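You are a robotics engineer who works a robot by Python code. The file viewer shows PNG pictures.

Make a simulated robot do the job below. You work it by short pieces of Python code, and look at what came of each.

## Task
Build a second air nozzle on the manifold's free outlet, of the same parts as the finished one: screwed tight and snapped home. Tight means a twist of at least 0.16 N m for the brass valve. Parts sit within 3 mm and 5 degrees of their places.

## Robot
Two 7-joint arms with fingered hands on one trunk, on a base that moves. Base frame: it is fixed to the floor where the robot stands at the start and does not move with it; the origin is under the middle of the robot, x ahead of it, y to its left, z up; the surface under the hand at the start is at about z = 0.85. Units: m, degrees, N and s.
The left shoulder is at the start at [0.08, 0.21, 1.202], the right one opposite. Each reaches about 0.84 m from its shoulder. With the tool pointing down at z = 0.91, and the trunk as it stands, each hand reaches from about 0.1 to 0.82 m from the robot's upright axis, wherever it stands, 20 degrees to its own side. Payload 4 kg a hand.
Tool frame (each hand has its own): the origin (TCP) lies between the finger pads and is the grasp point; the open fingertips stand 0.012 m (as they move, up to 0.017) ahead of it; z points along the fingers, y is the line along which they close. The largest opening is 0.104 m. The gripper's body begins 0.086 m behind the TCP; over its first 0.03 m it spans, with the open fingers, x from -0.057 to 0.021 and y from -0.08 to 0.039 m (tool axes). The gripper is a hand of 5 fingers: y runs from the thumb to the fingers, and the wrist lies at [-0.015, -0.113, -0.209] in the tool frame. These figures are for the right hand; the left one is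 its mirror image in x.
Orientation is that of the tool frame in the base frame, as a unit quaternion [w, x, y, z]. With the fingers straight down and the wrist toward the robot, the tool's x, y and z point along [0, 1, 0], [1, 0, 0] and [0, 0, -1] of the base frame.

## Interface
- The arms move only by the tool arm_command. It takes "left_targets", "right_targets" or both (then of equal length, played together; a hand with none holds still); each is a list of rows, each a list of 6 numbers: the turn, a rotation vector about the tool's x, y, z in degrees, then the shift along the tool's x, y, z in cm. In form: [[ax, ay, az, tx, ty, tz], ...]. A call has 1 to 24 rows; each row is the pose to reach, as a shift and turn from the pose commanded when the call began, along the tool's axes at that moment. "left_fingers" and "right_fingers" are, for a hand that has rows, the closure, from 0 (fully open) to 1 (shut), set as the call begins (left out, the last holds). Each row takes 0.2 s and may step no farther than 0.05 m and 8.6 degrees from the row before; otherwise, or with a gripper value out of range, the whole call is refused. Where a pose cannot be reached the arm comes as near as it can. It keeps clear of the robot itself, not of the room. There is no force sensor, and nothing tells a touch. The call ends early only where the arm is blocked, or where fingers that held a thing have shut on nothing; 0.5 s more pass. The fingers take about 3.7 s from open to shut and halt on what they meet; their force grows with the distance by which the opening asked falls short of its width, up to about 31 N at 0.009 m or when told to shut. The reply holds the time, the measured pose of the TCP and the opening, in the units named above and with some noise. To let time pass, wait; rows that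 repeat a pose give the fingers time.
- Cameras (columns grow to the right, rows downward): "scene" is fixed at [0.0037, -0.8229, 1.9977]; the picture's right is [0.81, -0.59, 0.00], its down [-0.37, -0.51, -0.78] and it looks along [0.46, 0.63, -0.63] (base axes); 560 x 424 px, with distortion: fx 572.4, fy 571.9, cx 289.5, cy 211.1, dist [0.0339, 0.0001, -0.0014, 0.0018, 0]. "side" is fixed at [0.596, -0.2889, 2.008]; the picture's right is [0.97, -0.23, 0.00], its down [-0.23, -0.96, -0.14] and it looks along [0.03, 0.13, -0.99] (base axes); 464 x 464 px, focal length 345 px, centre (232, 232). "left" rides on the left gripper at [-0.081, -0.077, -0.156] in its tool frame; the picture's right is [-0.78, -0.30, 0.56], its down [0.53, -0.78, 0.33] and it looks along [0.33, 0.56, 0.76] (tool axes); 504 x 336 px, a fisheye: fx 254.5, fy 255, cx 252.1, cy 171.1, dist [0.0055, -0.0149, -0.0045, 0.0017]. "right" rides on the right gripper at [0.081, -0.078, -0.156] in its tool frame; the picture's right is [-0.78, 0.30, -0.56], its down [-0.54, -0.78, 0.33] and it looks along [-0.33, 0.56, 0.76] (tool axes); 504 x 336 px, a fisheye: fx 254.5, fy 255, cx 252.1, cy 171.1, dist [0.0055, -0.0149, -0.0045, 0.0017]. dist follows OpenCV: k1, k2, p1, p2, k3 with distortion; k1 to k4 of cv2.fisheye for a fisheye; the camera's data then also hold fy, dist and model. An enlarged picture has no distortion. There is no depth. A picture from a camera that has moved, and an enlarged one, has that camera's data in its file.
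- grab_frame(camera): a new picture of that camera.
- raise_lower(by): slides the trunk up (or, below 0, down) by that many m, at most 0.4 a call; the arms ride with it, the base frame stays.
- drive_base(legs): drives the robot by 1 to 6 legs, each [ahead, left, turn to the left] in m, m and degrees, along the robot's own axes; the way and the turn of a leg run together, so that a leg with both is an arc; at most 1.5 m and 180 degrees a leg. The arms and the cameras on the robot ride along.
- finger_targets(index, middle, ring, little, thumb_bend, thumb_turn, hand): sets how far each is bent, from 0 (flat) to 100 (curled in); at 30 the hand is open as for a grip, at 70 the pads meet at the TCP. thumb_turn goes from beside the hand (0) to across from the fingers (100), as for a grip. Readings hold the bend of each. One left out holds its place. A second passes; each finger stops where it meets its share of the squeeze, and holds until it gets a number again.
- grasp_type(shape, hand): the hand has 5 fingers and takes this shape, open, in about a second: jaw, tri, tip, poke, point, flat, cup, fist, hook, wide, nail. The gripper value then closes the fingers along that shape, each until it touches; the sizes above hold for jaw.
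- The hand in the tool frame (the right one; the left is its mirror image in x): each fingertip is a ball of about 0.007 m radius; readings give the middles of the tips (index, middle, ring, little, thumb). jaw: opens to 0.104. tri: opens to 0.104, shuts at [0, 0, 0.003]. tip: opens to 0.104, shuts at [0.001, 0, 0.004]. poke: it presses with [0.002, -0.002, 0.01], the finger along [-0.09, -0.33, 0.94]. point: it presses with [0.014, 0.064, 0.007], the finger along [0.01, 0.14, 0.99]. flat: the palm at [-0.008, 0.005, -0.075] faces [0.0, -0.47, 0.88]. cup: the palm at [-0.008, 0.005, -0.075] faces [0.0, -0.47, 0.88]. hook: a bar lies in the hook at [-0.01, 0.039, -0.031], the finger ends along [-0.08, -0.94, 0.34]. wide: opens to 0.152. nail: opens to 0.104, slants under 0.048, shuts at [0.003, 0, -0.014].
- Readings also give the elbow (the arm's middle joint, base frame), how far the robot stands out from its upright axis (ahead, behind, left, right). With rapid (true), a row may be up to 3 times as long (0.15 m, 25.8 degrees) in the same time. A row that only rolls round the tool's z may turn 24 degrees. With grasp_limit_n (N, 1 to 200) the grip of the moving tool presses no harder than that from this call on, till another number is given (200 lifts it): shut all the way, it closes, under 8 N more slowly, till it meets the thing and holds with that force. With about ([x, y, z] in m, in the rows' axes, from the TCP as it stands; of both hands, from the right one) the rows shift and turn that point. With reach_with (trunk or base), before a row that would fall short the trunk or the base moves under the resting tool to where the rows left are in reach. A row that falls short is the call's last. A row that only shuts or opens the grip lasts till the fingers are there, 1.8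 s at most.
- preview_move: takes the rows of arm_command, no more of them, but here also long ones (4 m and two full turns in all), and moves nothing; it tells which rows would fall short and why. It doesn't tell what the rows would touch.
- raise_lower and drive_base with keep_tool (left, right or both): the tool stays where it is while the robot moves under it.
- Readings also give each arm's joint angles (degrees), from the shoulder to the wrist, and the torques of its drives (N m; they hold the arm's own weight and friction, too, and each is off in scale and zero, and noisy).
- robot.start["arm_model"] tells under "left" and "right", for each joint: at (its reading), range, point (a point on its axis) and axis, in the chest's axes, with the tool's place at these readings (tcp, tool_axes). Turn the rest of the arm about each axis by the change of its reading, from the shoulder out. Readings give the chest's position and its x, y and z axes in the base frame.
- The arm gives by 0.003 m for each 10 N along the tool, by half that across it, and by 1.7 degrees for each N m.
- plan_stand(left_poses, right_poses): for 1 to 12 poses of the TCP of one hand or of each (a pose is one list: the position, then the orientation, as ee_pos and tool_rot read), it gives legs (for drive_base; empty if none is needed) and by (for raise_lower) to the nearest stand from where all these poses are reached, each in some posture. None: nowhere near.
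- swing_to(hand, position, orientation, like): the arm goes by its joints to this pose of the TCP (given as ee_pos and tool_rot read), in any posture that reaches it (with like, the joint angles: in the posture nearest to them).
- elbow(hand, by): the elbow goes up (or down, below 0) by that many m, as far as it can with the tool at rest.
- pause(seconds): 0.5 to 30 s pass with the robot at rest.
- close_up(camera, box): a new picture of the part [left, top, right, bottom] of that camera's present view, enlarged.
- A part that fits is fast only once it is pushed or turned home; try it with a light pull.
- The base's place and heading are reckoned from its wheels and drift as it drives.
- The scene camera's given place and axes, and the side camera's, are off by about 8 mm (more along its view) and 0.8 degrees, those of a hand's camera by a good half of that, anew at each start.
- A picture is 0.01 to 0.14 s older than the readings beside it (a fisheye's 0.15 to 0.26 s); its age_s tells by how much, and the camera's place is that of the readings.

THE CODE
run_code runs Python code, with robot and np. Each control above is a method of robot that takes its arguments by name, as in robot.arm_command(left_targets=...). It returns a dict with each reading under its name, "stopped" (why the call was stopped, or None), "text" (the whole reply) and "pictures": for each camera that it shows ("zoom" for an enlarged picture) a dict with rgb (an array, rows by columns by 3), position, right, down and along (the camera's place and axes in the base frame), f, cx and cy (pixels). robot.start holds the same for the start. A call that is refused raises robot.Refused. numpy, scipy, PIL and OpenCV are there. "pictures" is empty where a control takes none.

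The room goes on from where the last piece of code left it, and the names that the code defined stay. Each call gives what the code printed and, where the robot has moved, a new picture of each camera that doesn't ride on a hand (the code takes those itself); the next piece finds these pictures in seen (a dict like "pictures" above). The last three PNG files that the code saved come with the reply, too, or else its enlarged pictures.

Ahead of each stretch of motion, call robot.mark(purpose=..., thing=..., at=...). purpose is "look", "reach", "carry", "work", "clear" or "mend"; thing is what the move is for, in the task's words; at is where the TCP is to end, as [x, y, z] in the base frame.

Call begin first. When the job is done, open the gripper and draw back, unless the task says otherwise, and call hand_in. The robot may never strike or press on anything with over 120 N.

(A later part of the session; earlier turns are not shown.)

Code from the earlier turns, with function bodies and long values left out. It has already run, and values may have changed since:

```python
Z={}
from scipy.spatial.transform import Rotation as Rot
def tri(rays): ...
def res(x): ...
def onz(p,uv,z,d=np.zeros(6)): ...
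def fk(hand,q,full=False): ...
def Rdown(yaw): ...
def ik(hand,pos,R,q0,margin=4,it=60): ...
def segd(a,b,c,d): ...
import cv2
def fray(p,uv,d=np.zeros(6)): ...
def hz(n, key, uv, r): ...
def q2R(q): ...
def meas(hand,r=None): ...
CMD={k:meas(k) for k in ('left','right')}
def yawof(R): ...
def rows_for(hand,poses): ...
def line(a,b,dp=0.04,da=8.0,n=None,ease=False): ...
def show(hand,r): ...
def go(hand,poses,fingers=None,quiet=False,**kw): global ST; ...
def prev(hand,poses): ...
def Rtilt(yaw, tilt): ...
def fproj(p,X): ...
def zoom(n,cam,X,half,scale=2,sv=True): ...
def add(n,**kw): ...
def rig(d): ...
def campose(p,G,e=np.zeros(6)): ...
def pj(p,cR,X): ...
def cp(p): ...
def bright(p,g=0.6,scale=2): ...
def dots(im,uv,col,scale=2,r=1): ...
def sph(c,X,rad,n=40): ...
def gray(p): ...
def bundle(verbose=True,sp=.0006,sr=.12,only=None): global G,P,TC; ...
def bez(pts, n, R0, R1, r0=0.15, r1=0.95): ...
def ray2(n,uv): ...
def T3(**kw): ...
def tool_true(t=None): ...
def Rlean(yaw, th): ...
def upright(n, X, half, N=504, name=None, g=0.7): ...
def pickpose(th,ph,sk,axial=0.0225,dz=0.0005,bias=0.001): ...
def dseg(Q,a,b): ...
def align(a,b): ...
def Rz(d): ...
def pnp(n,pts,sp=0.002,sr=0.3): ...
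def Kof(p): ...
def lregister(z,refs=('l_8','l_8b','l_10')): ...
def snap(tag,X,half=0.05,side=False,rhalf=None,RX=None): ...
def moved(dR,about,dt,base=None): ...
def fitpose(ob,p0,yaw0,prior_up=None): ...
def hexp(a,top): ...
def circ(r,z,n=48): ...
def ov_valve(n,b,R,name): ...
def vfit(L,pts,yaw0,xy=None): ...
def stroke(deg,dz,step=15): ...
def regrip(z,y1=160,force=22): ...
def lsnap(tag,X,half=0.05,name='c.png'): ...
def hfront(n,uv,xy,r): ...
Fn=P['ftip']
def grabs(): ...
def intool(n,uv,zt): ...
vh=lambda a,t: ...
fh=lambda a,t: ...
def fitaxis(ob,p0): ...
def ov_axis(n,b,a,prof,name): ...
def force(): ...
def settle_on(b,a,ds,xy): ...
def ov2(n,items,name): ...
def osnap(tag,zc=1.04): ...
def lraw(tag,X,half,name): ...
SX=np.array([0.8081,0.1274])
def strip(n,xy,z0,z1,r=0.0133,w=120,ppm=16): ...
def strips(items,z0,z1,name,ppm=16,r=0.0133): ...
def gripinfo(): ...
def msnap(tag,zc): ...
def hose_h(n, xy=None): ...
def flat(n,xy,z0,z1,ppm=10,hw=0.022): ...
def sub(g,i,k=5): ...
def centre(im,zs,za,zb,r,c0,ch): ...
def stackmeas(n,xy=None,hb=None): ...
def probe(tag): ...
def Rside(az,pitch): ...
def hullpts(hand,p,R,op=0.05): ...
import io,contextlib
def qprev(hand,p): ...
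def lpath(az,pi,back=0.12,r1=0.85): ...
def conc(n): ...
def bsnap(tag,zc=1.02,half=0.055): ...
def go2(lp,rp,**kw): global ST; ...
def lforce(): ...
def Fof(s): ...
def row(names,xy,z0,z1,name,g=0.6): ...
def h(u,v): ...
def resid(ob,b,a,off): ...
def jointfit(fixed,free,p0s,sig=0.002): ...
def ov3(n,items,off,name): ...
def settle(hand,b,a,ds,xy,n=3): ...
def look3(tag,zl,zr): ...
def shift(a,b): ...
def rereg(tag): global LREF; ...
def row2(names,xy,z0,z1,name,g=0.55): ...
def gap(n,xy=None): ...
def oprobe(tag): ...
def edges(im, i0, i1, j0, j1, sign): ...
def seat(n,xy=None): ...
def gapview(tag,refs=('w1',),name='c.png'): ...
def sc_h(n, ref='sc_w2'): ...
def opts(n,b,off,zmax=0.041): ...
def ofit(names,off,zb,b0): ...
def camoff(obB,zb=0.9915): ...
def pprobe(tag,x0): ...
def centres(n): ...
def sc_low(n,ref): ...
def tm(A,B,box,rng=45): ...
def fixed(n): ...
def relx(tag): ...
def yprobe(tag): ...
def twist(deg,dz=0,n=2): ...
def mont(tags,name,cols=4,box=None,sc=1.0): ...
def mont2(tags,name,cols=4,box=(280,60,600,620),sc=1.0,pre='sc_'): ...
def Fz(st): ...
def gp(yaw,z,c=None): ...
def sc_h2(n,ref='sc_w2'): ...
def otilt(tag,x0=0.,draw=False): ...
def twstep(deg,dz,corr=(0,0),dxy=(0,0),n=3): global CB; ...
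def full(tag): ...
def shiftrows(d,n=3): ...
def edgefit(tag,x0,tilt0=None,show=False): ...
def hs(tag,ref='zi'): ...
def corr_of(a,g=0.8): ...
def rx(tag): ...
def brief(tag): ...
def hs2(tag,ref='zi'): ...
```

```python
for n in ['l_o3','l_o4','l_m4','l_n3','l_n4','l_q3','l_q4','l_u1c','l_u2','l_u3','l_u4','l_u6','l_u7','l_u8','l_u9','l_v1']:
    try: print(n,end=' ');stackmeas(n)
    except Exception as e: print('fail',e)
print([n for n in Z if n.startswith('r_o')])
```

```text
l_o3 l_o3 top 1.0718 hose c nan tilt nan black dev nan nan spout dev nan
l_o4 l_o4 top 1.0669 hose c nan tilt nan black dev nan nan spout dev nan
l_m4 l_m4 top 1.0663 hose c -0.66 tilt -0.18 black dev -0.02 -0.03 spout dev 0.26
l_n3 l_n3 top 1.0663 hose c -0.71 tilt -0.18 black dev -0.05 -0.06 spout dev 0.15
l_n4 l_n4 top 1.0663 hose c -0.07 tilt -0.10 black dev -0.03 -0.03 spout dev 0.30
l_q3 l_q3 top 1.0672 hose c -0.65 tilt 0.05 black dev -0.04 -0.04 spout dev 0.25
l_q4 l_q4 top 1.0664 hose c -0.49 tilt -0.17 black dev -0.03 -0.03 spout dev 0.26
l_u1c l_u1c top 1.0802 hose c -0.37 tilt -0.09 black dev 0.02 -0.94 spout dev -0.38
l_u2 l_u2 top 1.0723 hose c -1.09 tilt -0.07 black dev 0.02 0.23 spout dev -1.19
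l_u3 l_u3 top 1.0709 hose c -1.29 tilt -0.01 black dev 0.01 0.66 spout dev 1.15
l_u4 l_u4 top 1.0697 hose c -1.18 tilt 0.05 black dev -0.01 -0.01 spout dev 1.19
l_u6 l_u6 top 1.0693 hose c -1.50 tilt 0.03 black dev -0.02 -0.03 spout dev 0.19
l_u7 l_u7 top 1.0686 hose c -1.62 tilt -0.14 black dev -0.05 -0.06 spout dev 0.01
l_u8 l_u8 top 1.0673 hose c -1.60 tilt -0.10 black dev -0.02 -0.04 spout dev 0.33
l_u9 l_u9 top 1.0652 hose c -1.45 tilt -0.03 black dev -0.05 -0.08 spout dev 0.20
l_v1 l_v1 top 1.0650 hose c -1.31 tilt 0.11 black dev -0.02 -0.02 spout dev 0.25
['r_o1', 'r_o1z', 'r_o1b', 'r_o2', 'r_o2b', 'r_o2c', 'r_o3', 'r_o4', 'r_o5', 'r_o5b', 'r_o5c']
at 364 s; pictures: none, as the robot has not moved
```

```python
GC=np.array([0.8080,0.1276])
robot.mark(purpose="reach",thing="orange nozzle tip",at=[float(v) for v in gp(50,1.037)[0]])
p0,R0_=CMD['right'];tl=Rot.from_matrix(R0_@Rdown(-33).T).as_rotvec()
P_=[]
for y,z,k in ((-31,1.030,0),(-29,1.0315,0.1),(-27,1.033,.3),(-23,1.035,.5),(-17,1.037,.7),(-10,1.037,.85),(-2,1.037,1),(6,1.037,1),(14,1.037,1),(22,1.037,1),(30,1.037,1),(37,1.037,1),(43,1.037,1),(47,1.037,1),(50,1.037,1),(50,1.037,1)):
    p,R=gp(y,z);P_.append((p+(1-k)*np.r_[p0[:2]-gp(-33,0)[0][:2],0],Rot.from_rotvec(tl*(1-k)).as_matrix()@R))
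print(qprev('right',P_))
go('right',P_,fingers=0.68,quiet=True)
x,a=full('C1')
```

```text
every row is in reach
C1 yaw 50 cmd z 1.0370 F [-1.4 -1.6  2.3] L [ 0.6  0.6 -2.6] x -1.62 spout -1.18 mm tau7 [-0.17, 0.96, -0.12]
C1 hose side -0.35 height -0.42 mm (0 = snapped in) q 0.98
centre [-1.5 -0.6] d 24.9 [58.0, 57.0, 95.0, 96.0, 57.0, 100.0]
[0.008, 0.0224, 0.0045] [-0.0084, 0.0233, 0.0052] [-0.0004, -0.0254, 0.002] [0.8062, 0.1264, 1.0365] 0.0339
C1 tilt [-0.76  0.69] offs [ 1.86  0.26 -1.84 -0.5   2.96 -2.75 -0.09 -0.07] med 0.34
at 367 s; pictures: scene, side, a.png, b.png, c.png
```

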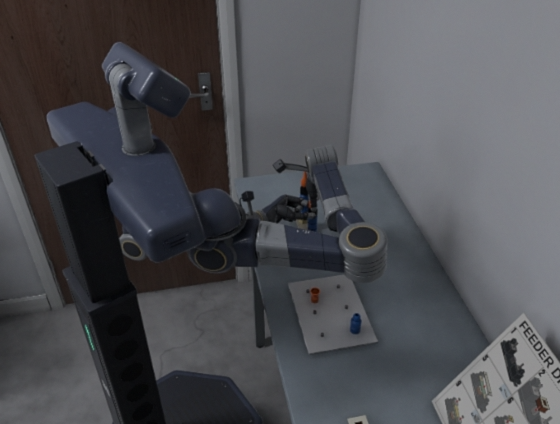

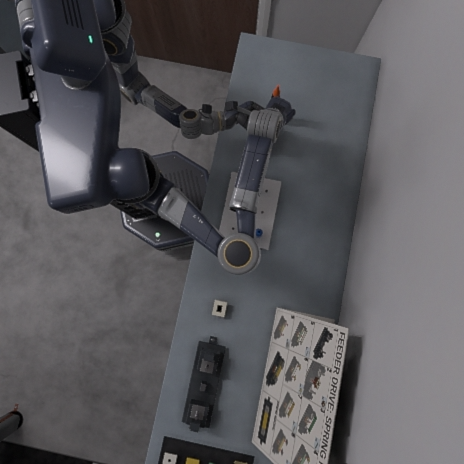

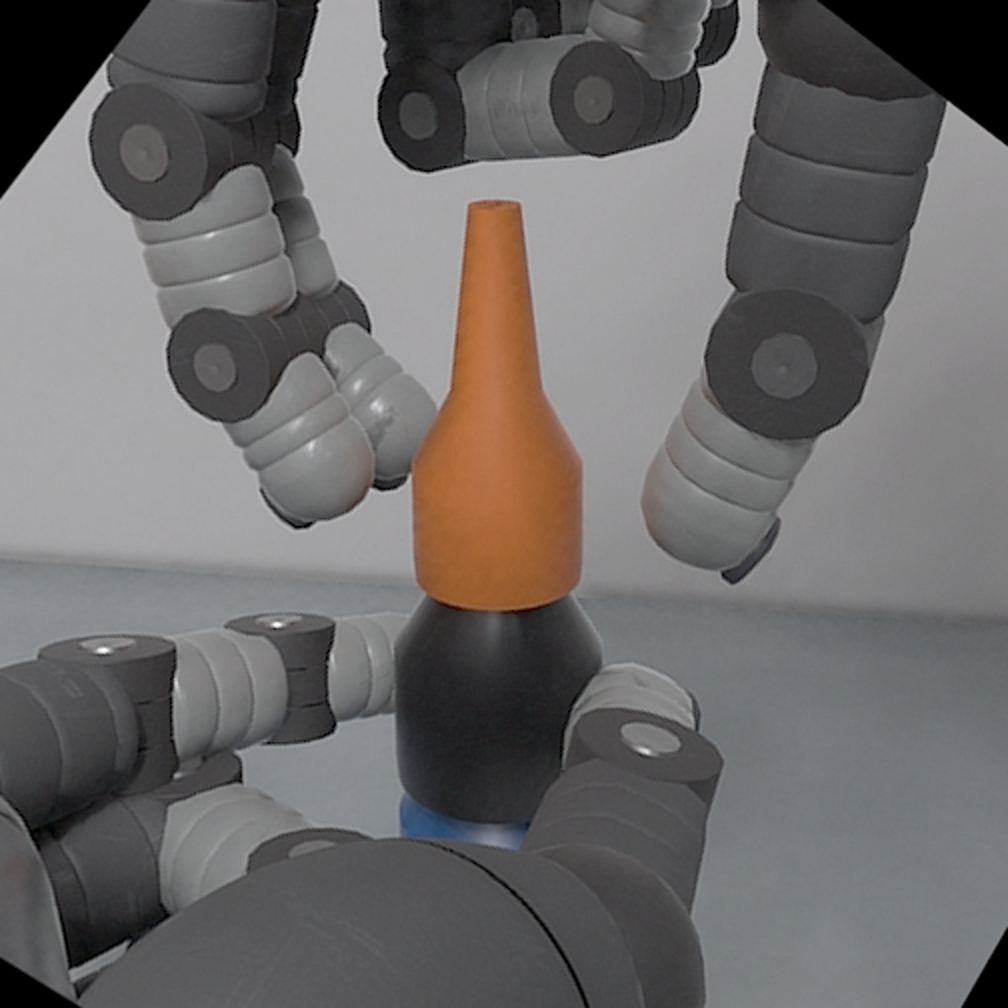

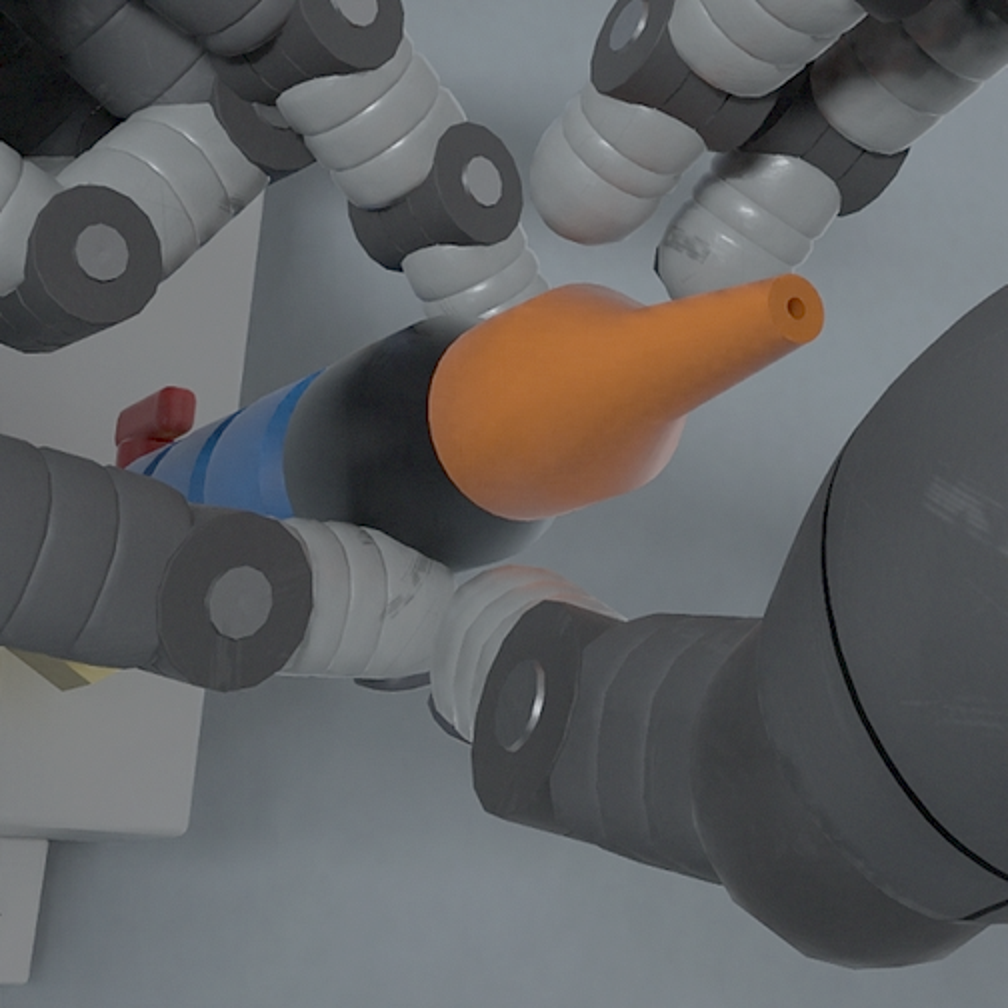

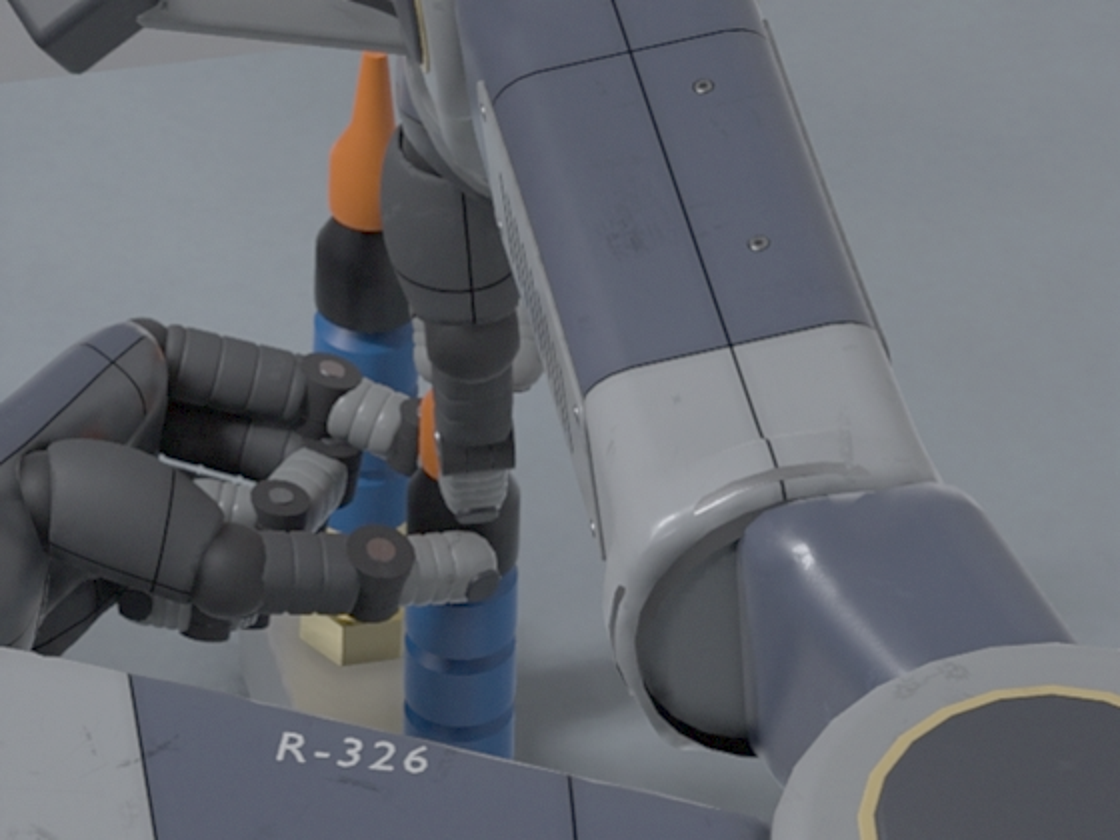

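```python
robot.mark(purpose="mend",thing="blue hose",at=[float(v) for v in gp(50,1.034)[0]])
pl,Rl=CMD['left']
with contextlib.redirect_stdout(io.StringIO()):
    go2([(pl+[0,0,0.0015],Rl)]*6,[gp(50,z) for z in (1.0365,1.036,1.0357,1.0355,1.0355,1.0355)],left_fingers=0.6,right_fingers=1.0,grasp_limit_n=22)
go('right',[gp(50,z) for z in (1.037,1.040,1.0425,1.0435,1.0435)],quiet=True)
force();look3('C2',1.028,1.02);gripinfo();print(hs2('C2'));a=otilt('C2',7)
```

```text
force by hand [-1.3 -1.4  2. ]
centre [0.8 1.1] d 15.2 [64.0, 66.0, 100.0, 100.0, 64.0, 100.0]
(np.float64(0.53), np.float64(-3.98), 0.75)
C2 tilt [-0.54  1.72] offs [-0.78  1.18 -2.   -1.08  3.31 -1.04 -0.24 -0.1 ] med 0.31
at 370 s; pictures: scene, side, a.png, b.png, c.png
```

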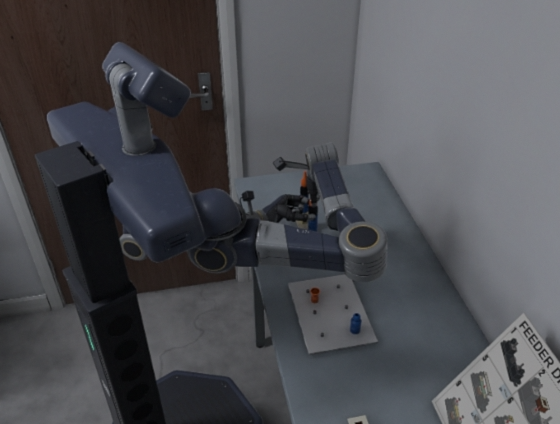

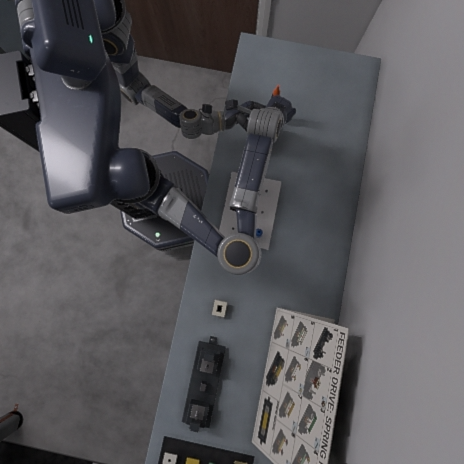

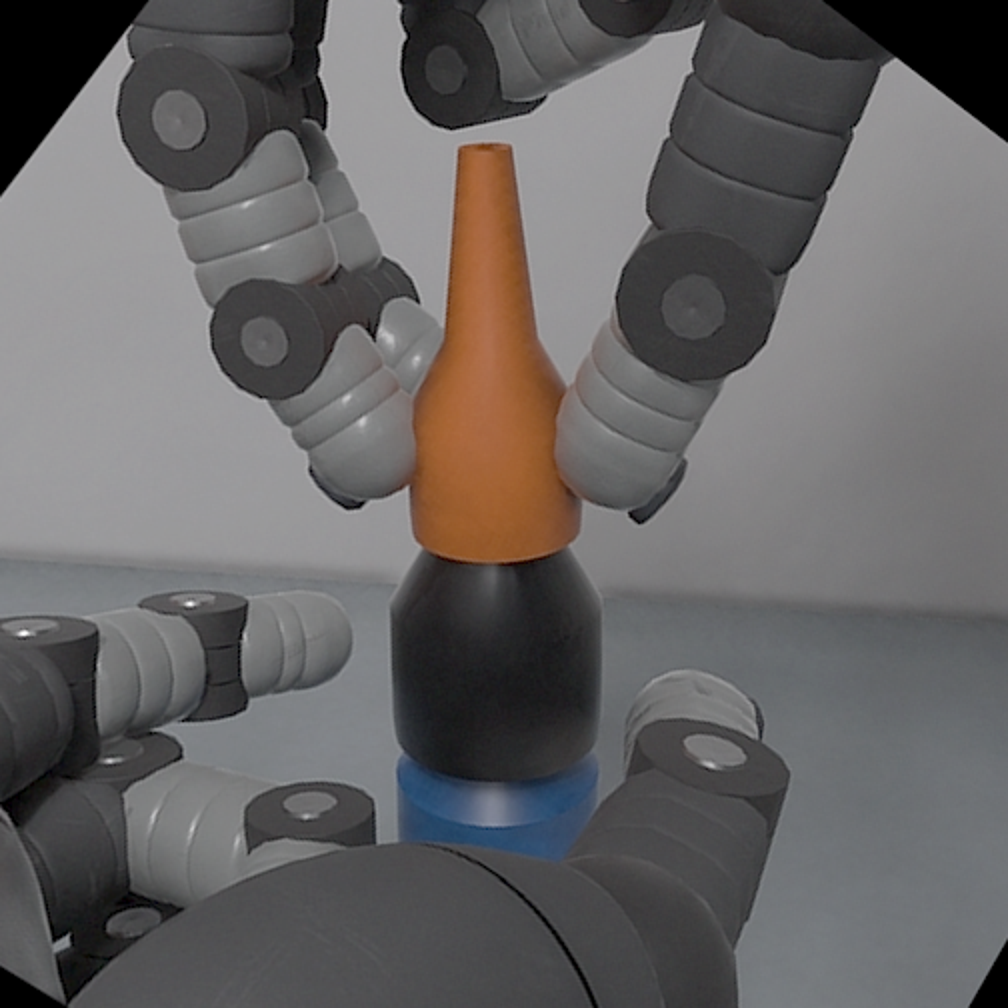

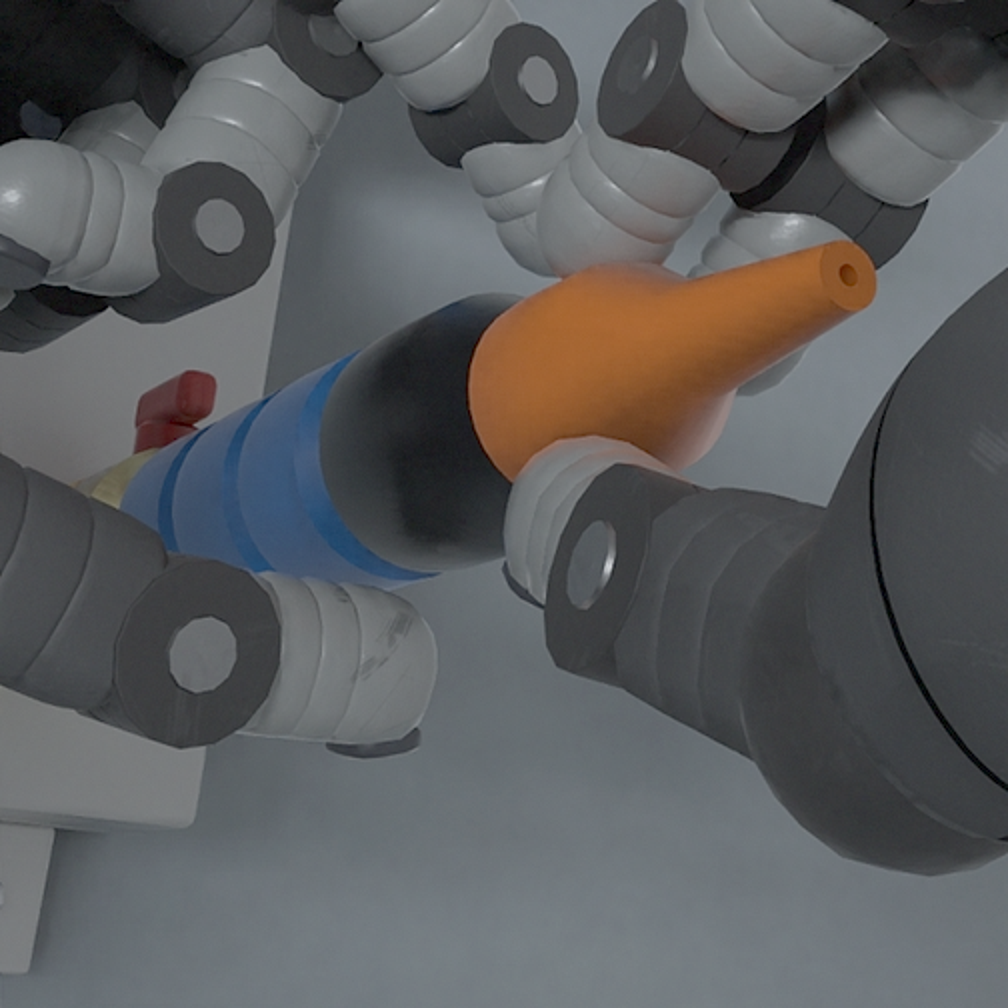

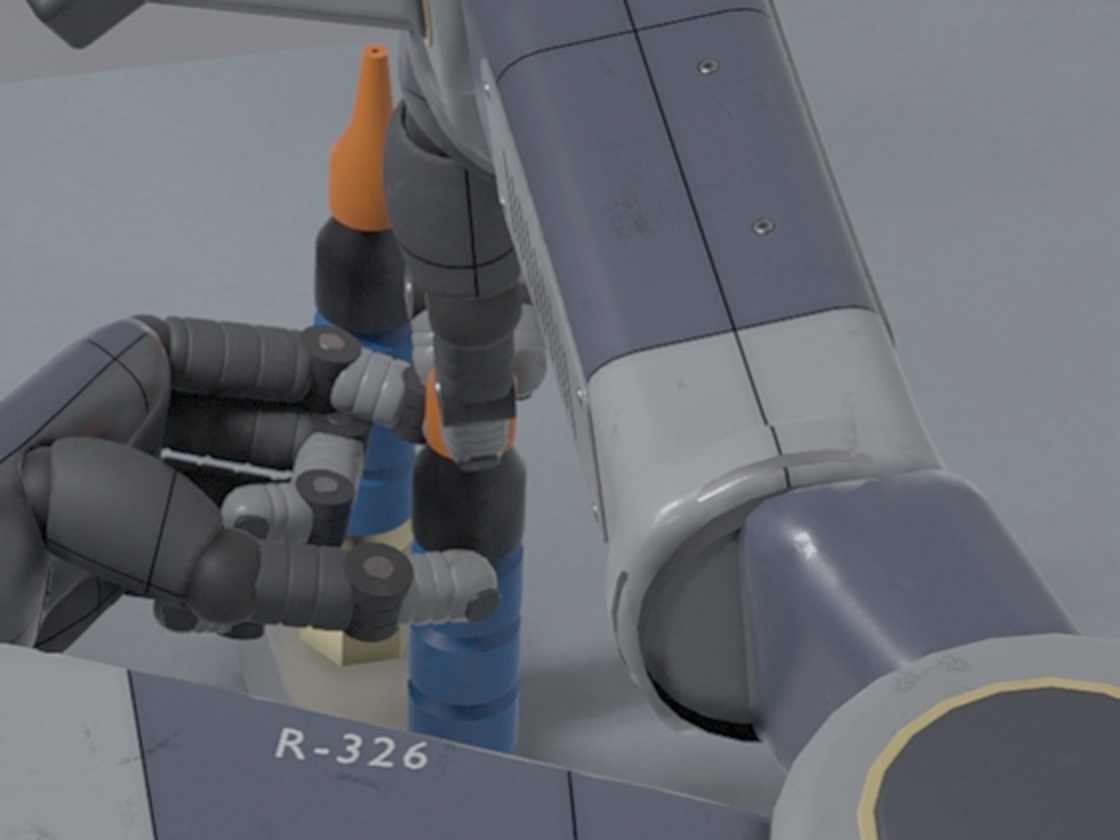

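```python
CB=np.r_[GC,1.0325]
robot.mark(purpose="work",thing="blue hose",at=[float(v) for v in gp(50,1.0335)[0]])
rv=np.radians([1.5,0.4,0])
go('right',[moved(Rot.from_rotvec(rv*k).as_matrix(),CB,np.array([-0.0003*k,-0.0003*k,-d/1000])) for k,d in ((.3,1.5),(.6,3.5),(1,5),(1,6.5),(1,8),(1,9.2),(1,10),(1,10))],quiet=True)
CB=np.r_[GC-0.0003,1.0255]
x,a=full('C3')
```

```text
C3 yaw 50 cmd z 1.0335 F [ 0.3  0.3 -3.5] L [ 0.9  0.4 -0.5] x -1.57 spout -1.63 mm tau7 [-0.24, 0.73, -0.15]
C3 hose side -0.10 height -1.25 mm (0 = snapped in) q 0.98
centre [1.  1.9] d 14.9 [65.0, 67.0, 100.0, 100.0, 64.0, 100.0]
[0.0093, 0.0143, 0.0032] [-0.0099, 0.0121, 0.0039] [0.0, -0.013, 0.002] [0.8079, 0.1263, 1.0347] 0.0134
C3 tilt [-0.12  1.25] offs [ 0.78  0.18 -1.35 -1.46  1.71 -0.18 -0.15 -0.11] med 0.28
at 372 s; pictures: scene, side, a.png, b.png, c.png
```

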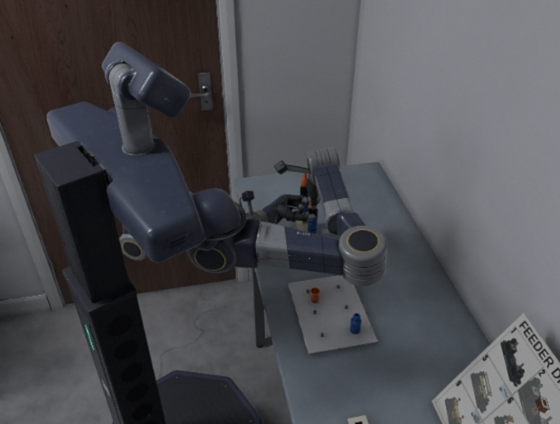

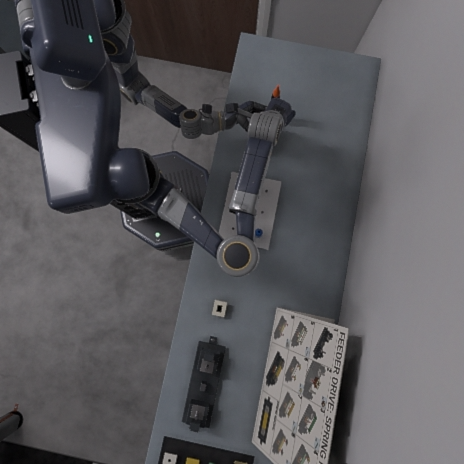

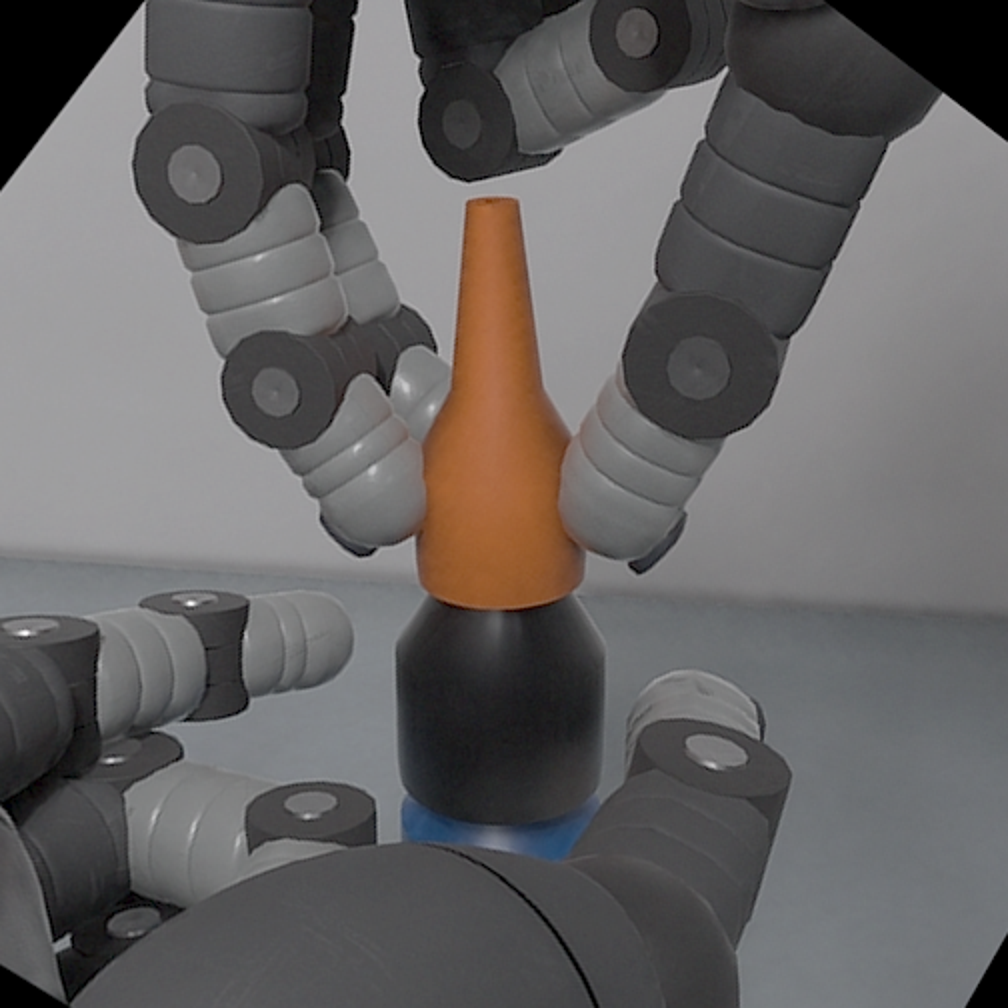

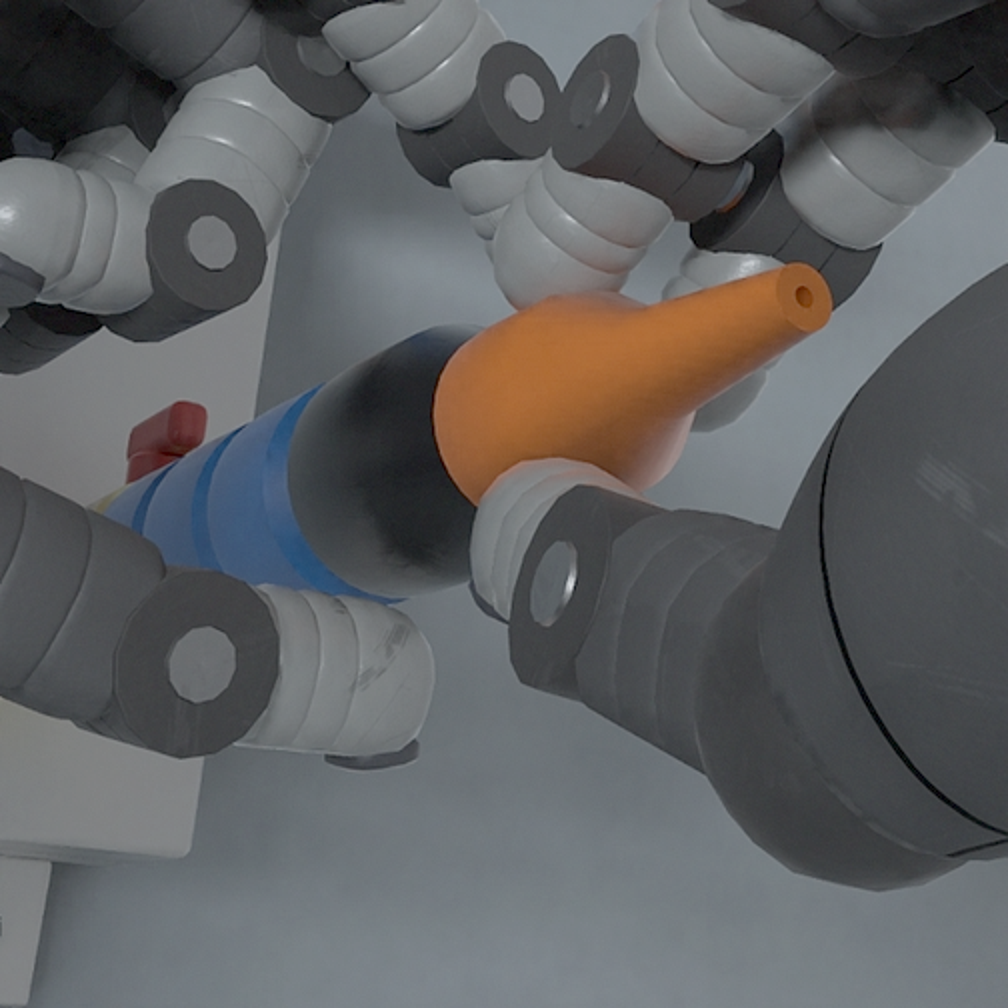

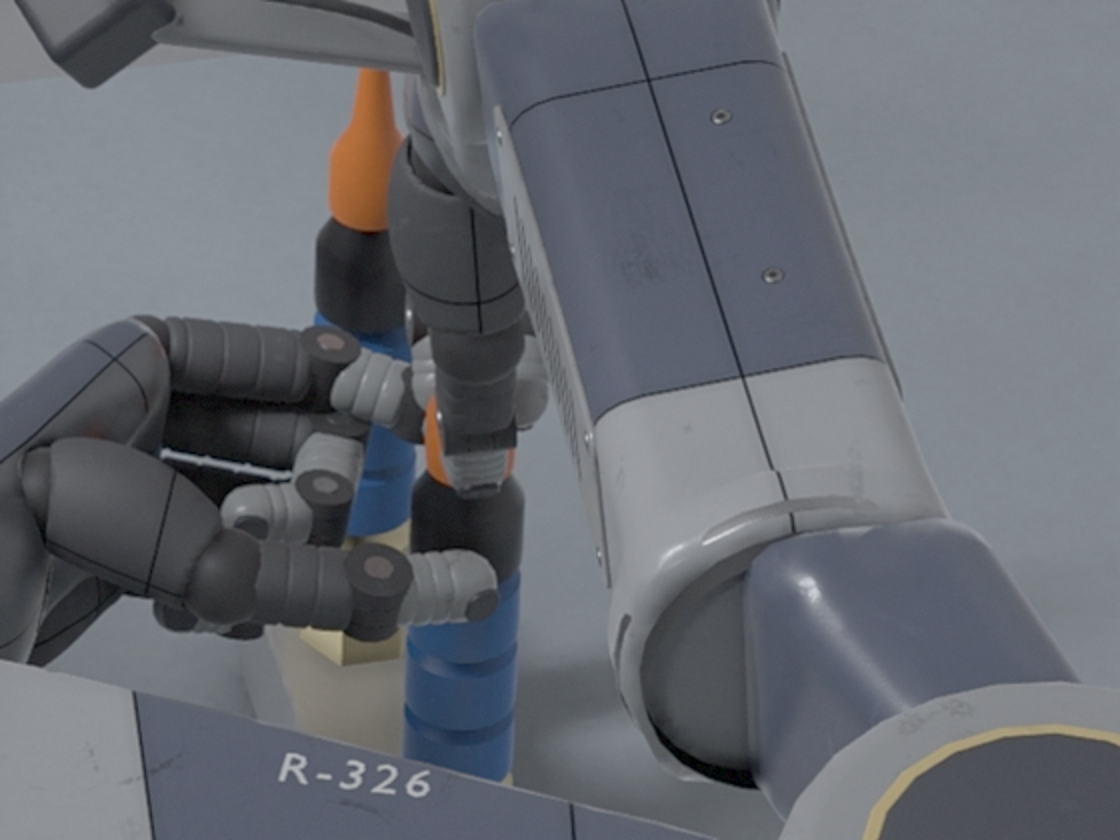

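```python
robot.mark(purpose="mend",thing="orange nozzle tip",at=[float(v) for v in gp(75,1.042)[0]])
pl,Rl=CMD['left'];pr,Rr=CMD['right']
with contextlib.redirect_stdout(io.StringIO()):
    go2([(pl,Rl)]*6,[(pr+[0,0,d/1000],Rr) for d in (0.5,1,1.5,2,2.5,2.7)],left_fingers=1.0,right_fingers=1.0,grasp_limit_n=13)
    RP=twstep(3,3.0,(0,-0.6),n=2)[:2];go2([(pl-[0,0,d/1000],Rl) for d in (1.5,3)],RP)
go('right',twstep(16,0.6,(0,-0.4)),quiet=True)
x,a=full('D1')
```

```text
D1 yaw 69 cmd z 1.0398 F [-4.  -1.7  7. ] L [ 1.2  1.7 -4.5] x -0.17 spout -1.02 mm tau7 [0.76, 1.02, -0.11]
D1 hose side -0.01 height -0.99 mm (0 = snapped in) q 0.99
centre [3.3 0.9] d 15.5 [64.0, 66.0, 100.0, 100.0, 64.0, 100.0]
[0.0092, 0.0152, 0.0039] [-0.0074, 0.0121, 0.0037] [0.0013, -0.0144, 0.0015] [0.8072, 0.1262, 1.0382] 0.0136
D1 tilt [0.04 0.75] offs [-0.65  1.53  0.01 -1.28  2.01 -1.46 -0.3  -0.06] med 0.32
at 377 s; pictures: scene, side, a.png, b.png, c.png
```

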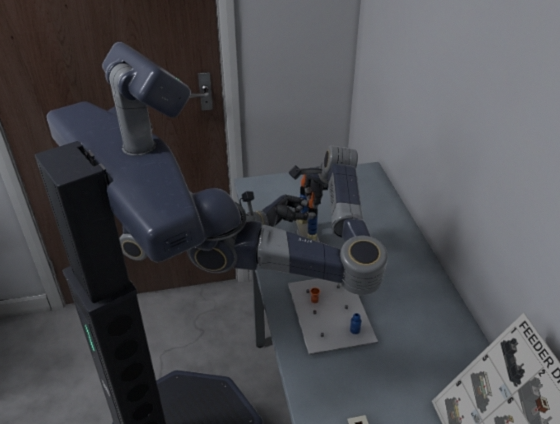

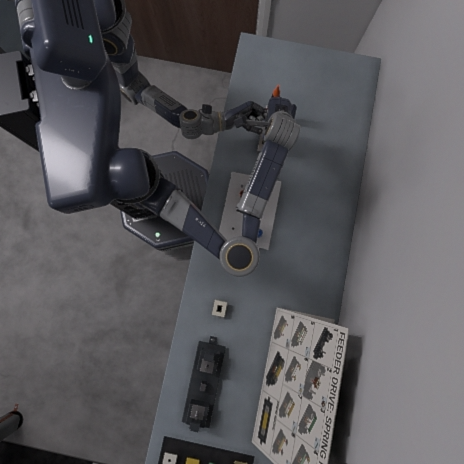

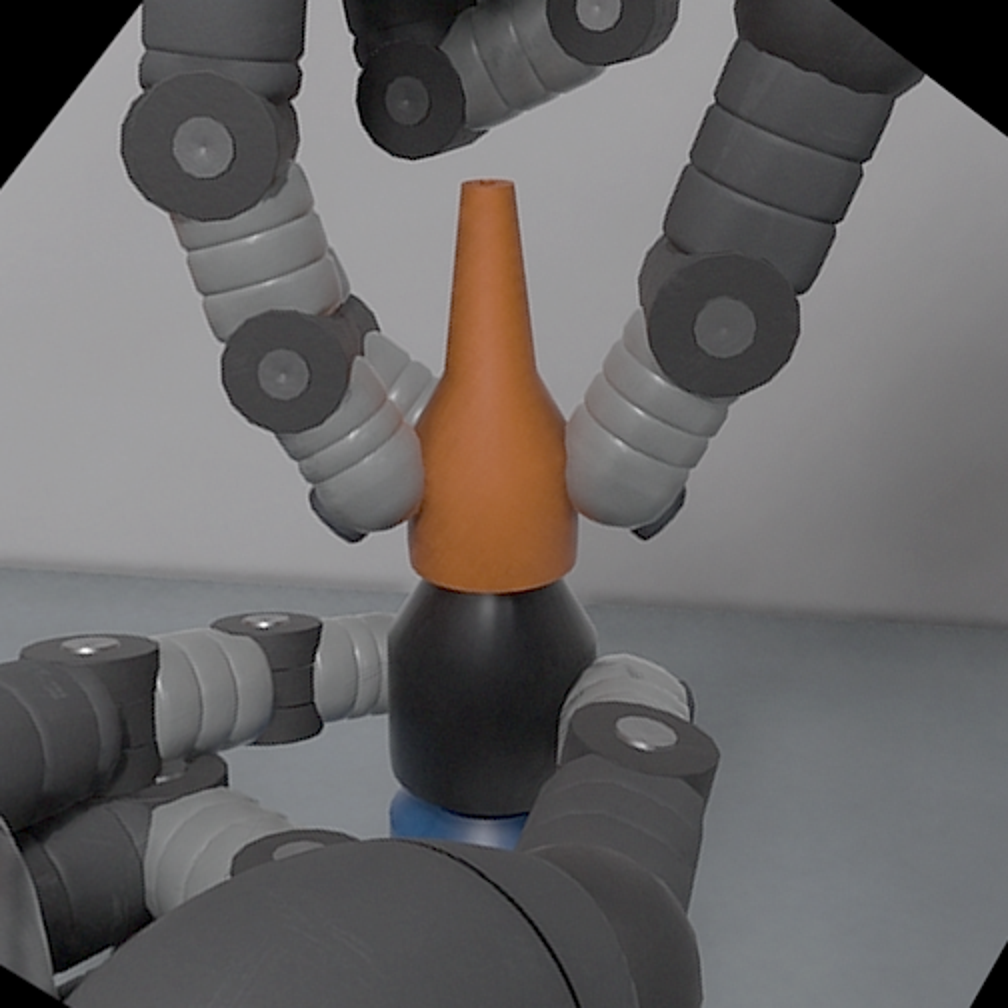

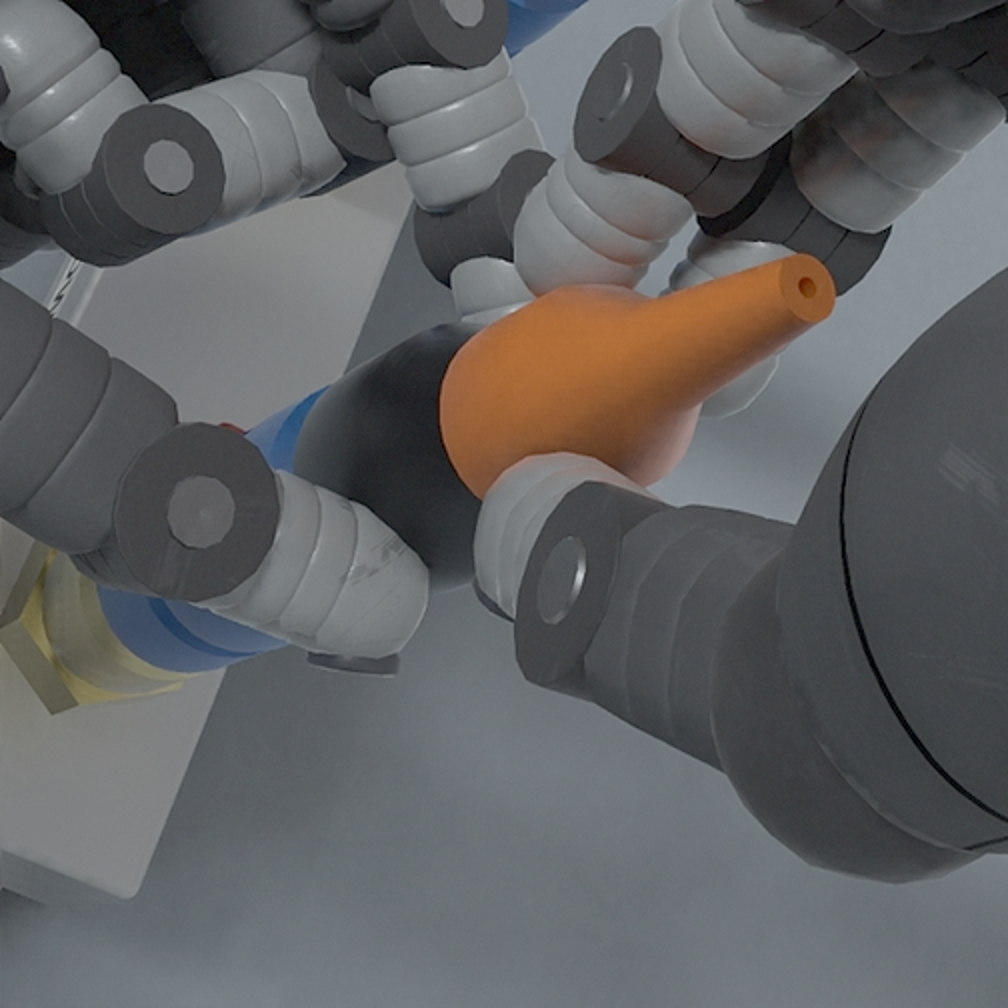

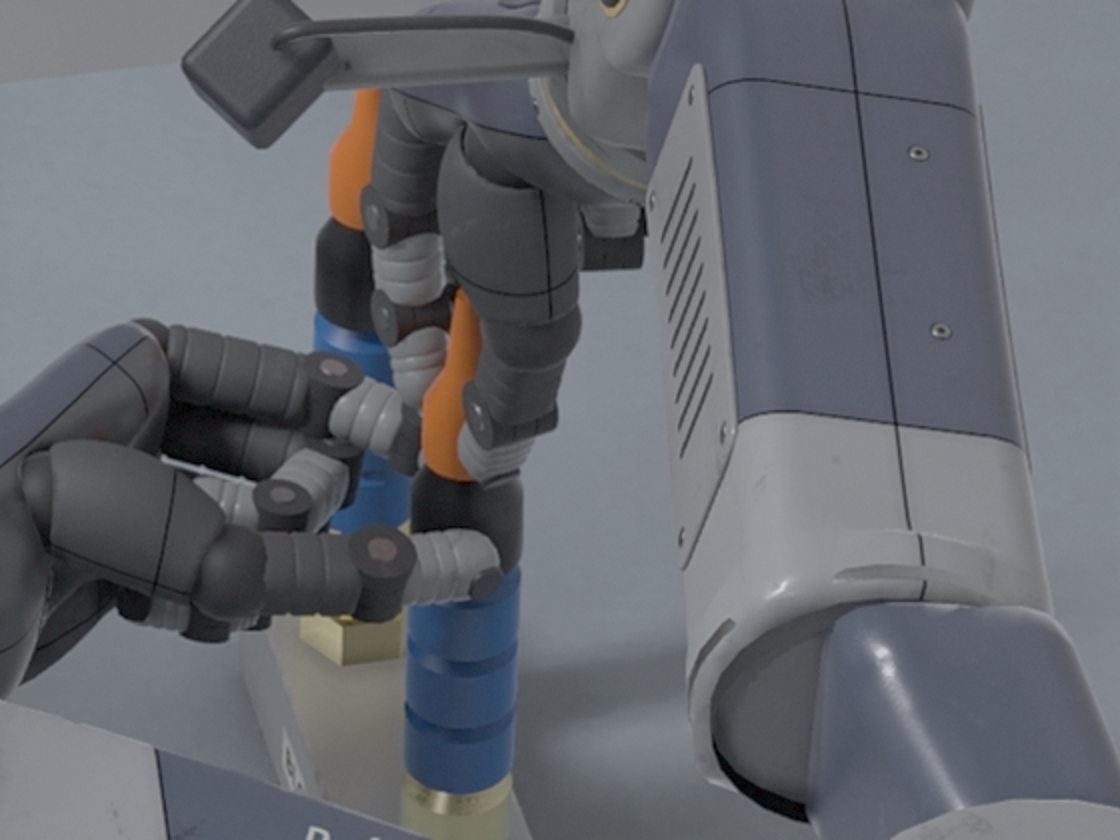

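```python
pl,Rl=CMD['left']
robot.mark(purpose="work",thing="orange nozzle tip",at=[float(v) for v in gp(69,1.033)[0]])
RP=twstep(0,-2.2,(0,-0.5),(0.3,0),n=3)
with contextlib.redirect_stdout(io.StringIO()): go2([(pl+[0,0,d/1000],Rl) for d in (1.5,3,3,3)],RP,left_fingers=0.6)
x,a=full('D2')
```

```text
D2 yaw 69 cmd z 1.0375 F [-2.  -0.7  2.6] L [ 1.2  0.3 -0.5] x 0.17 spout 1.80 mm tau7 [0.22, 1.01, -0.09]
D2 hose side 0.02 height -0.95 mm (0 = snapped in) q 0.98
centre [0.4 1.1] d 15.5 [66.0, 66.0, 100.0, 100.0, 64.0, 100.0]
[0.0096, 0.0136, 0.0031] [-0.009, 0.0135, 0.0041] [-0.0008, -0.0144, 0.0013] [0.8068, 0.1272, 1.0365] 0.0157
D2 tilt [-1.04 -1.48] offs [ 2.09 -1.24 -0.77 -0.33  1.85 -1.49 -0.13 -0.05] med 0.31
at 378 s; pictures: scene, side, a.png, b.png, c.png
```

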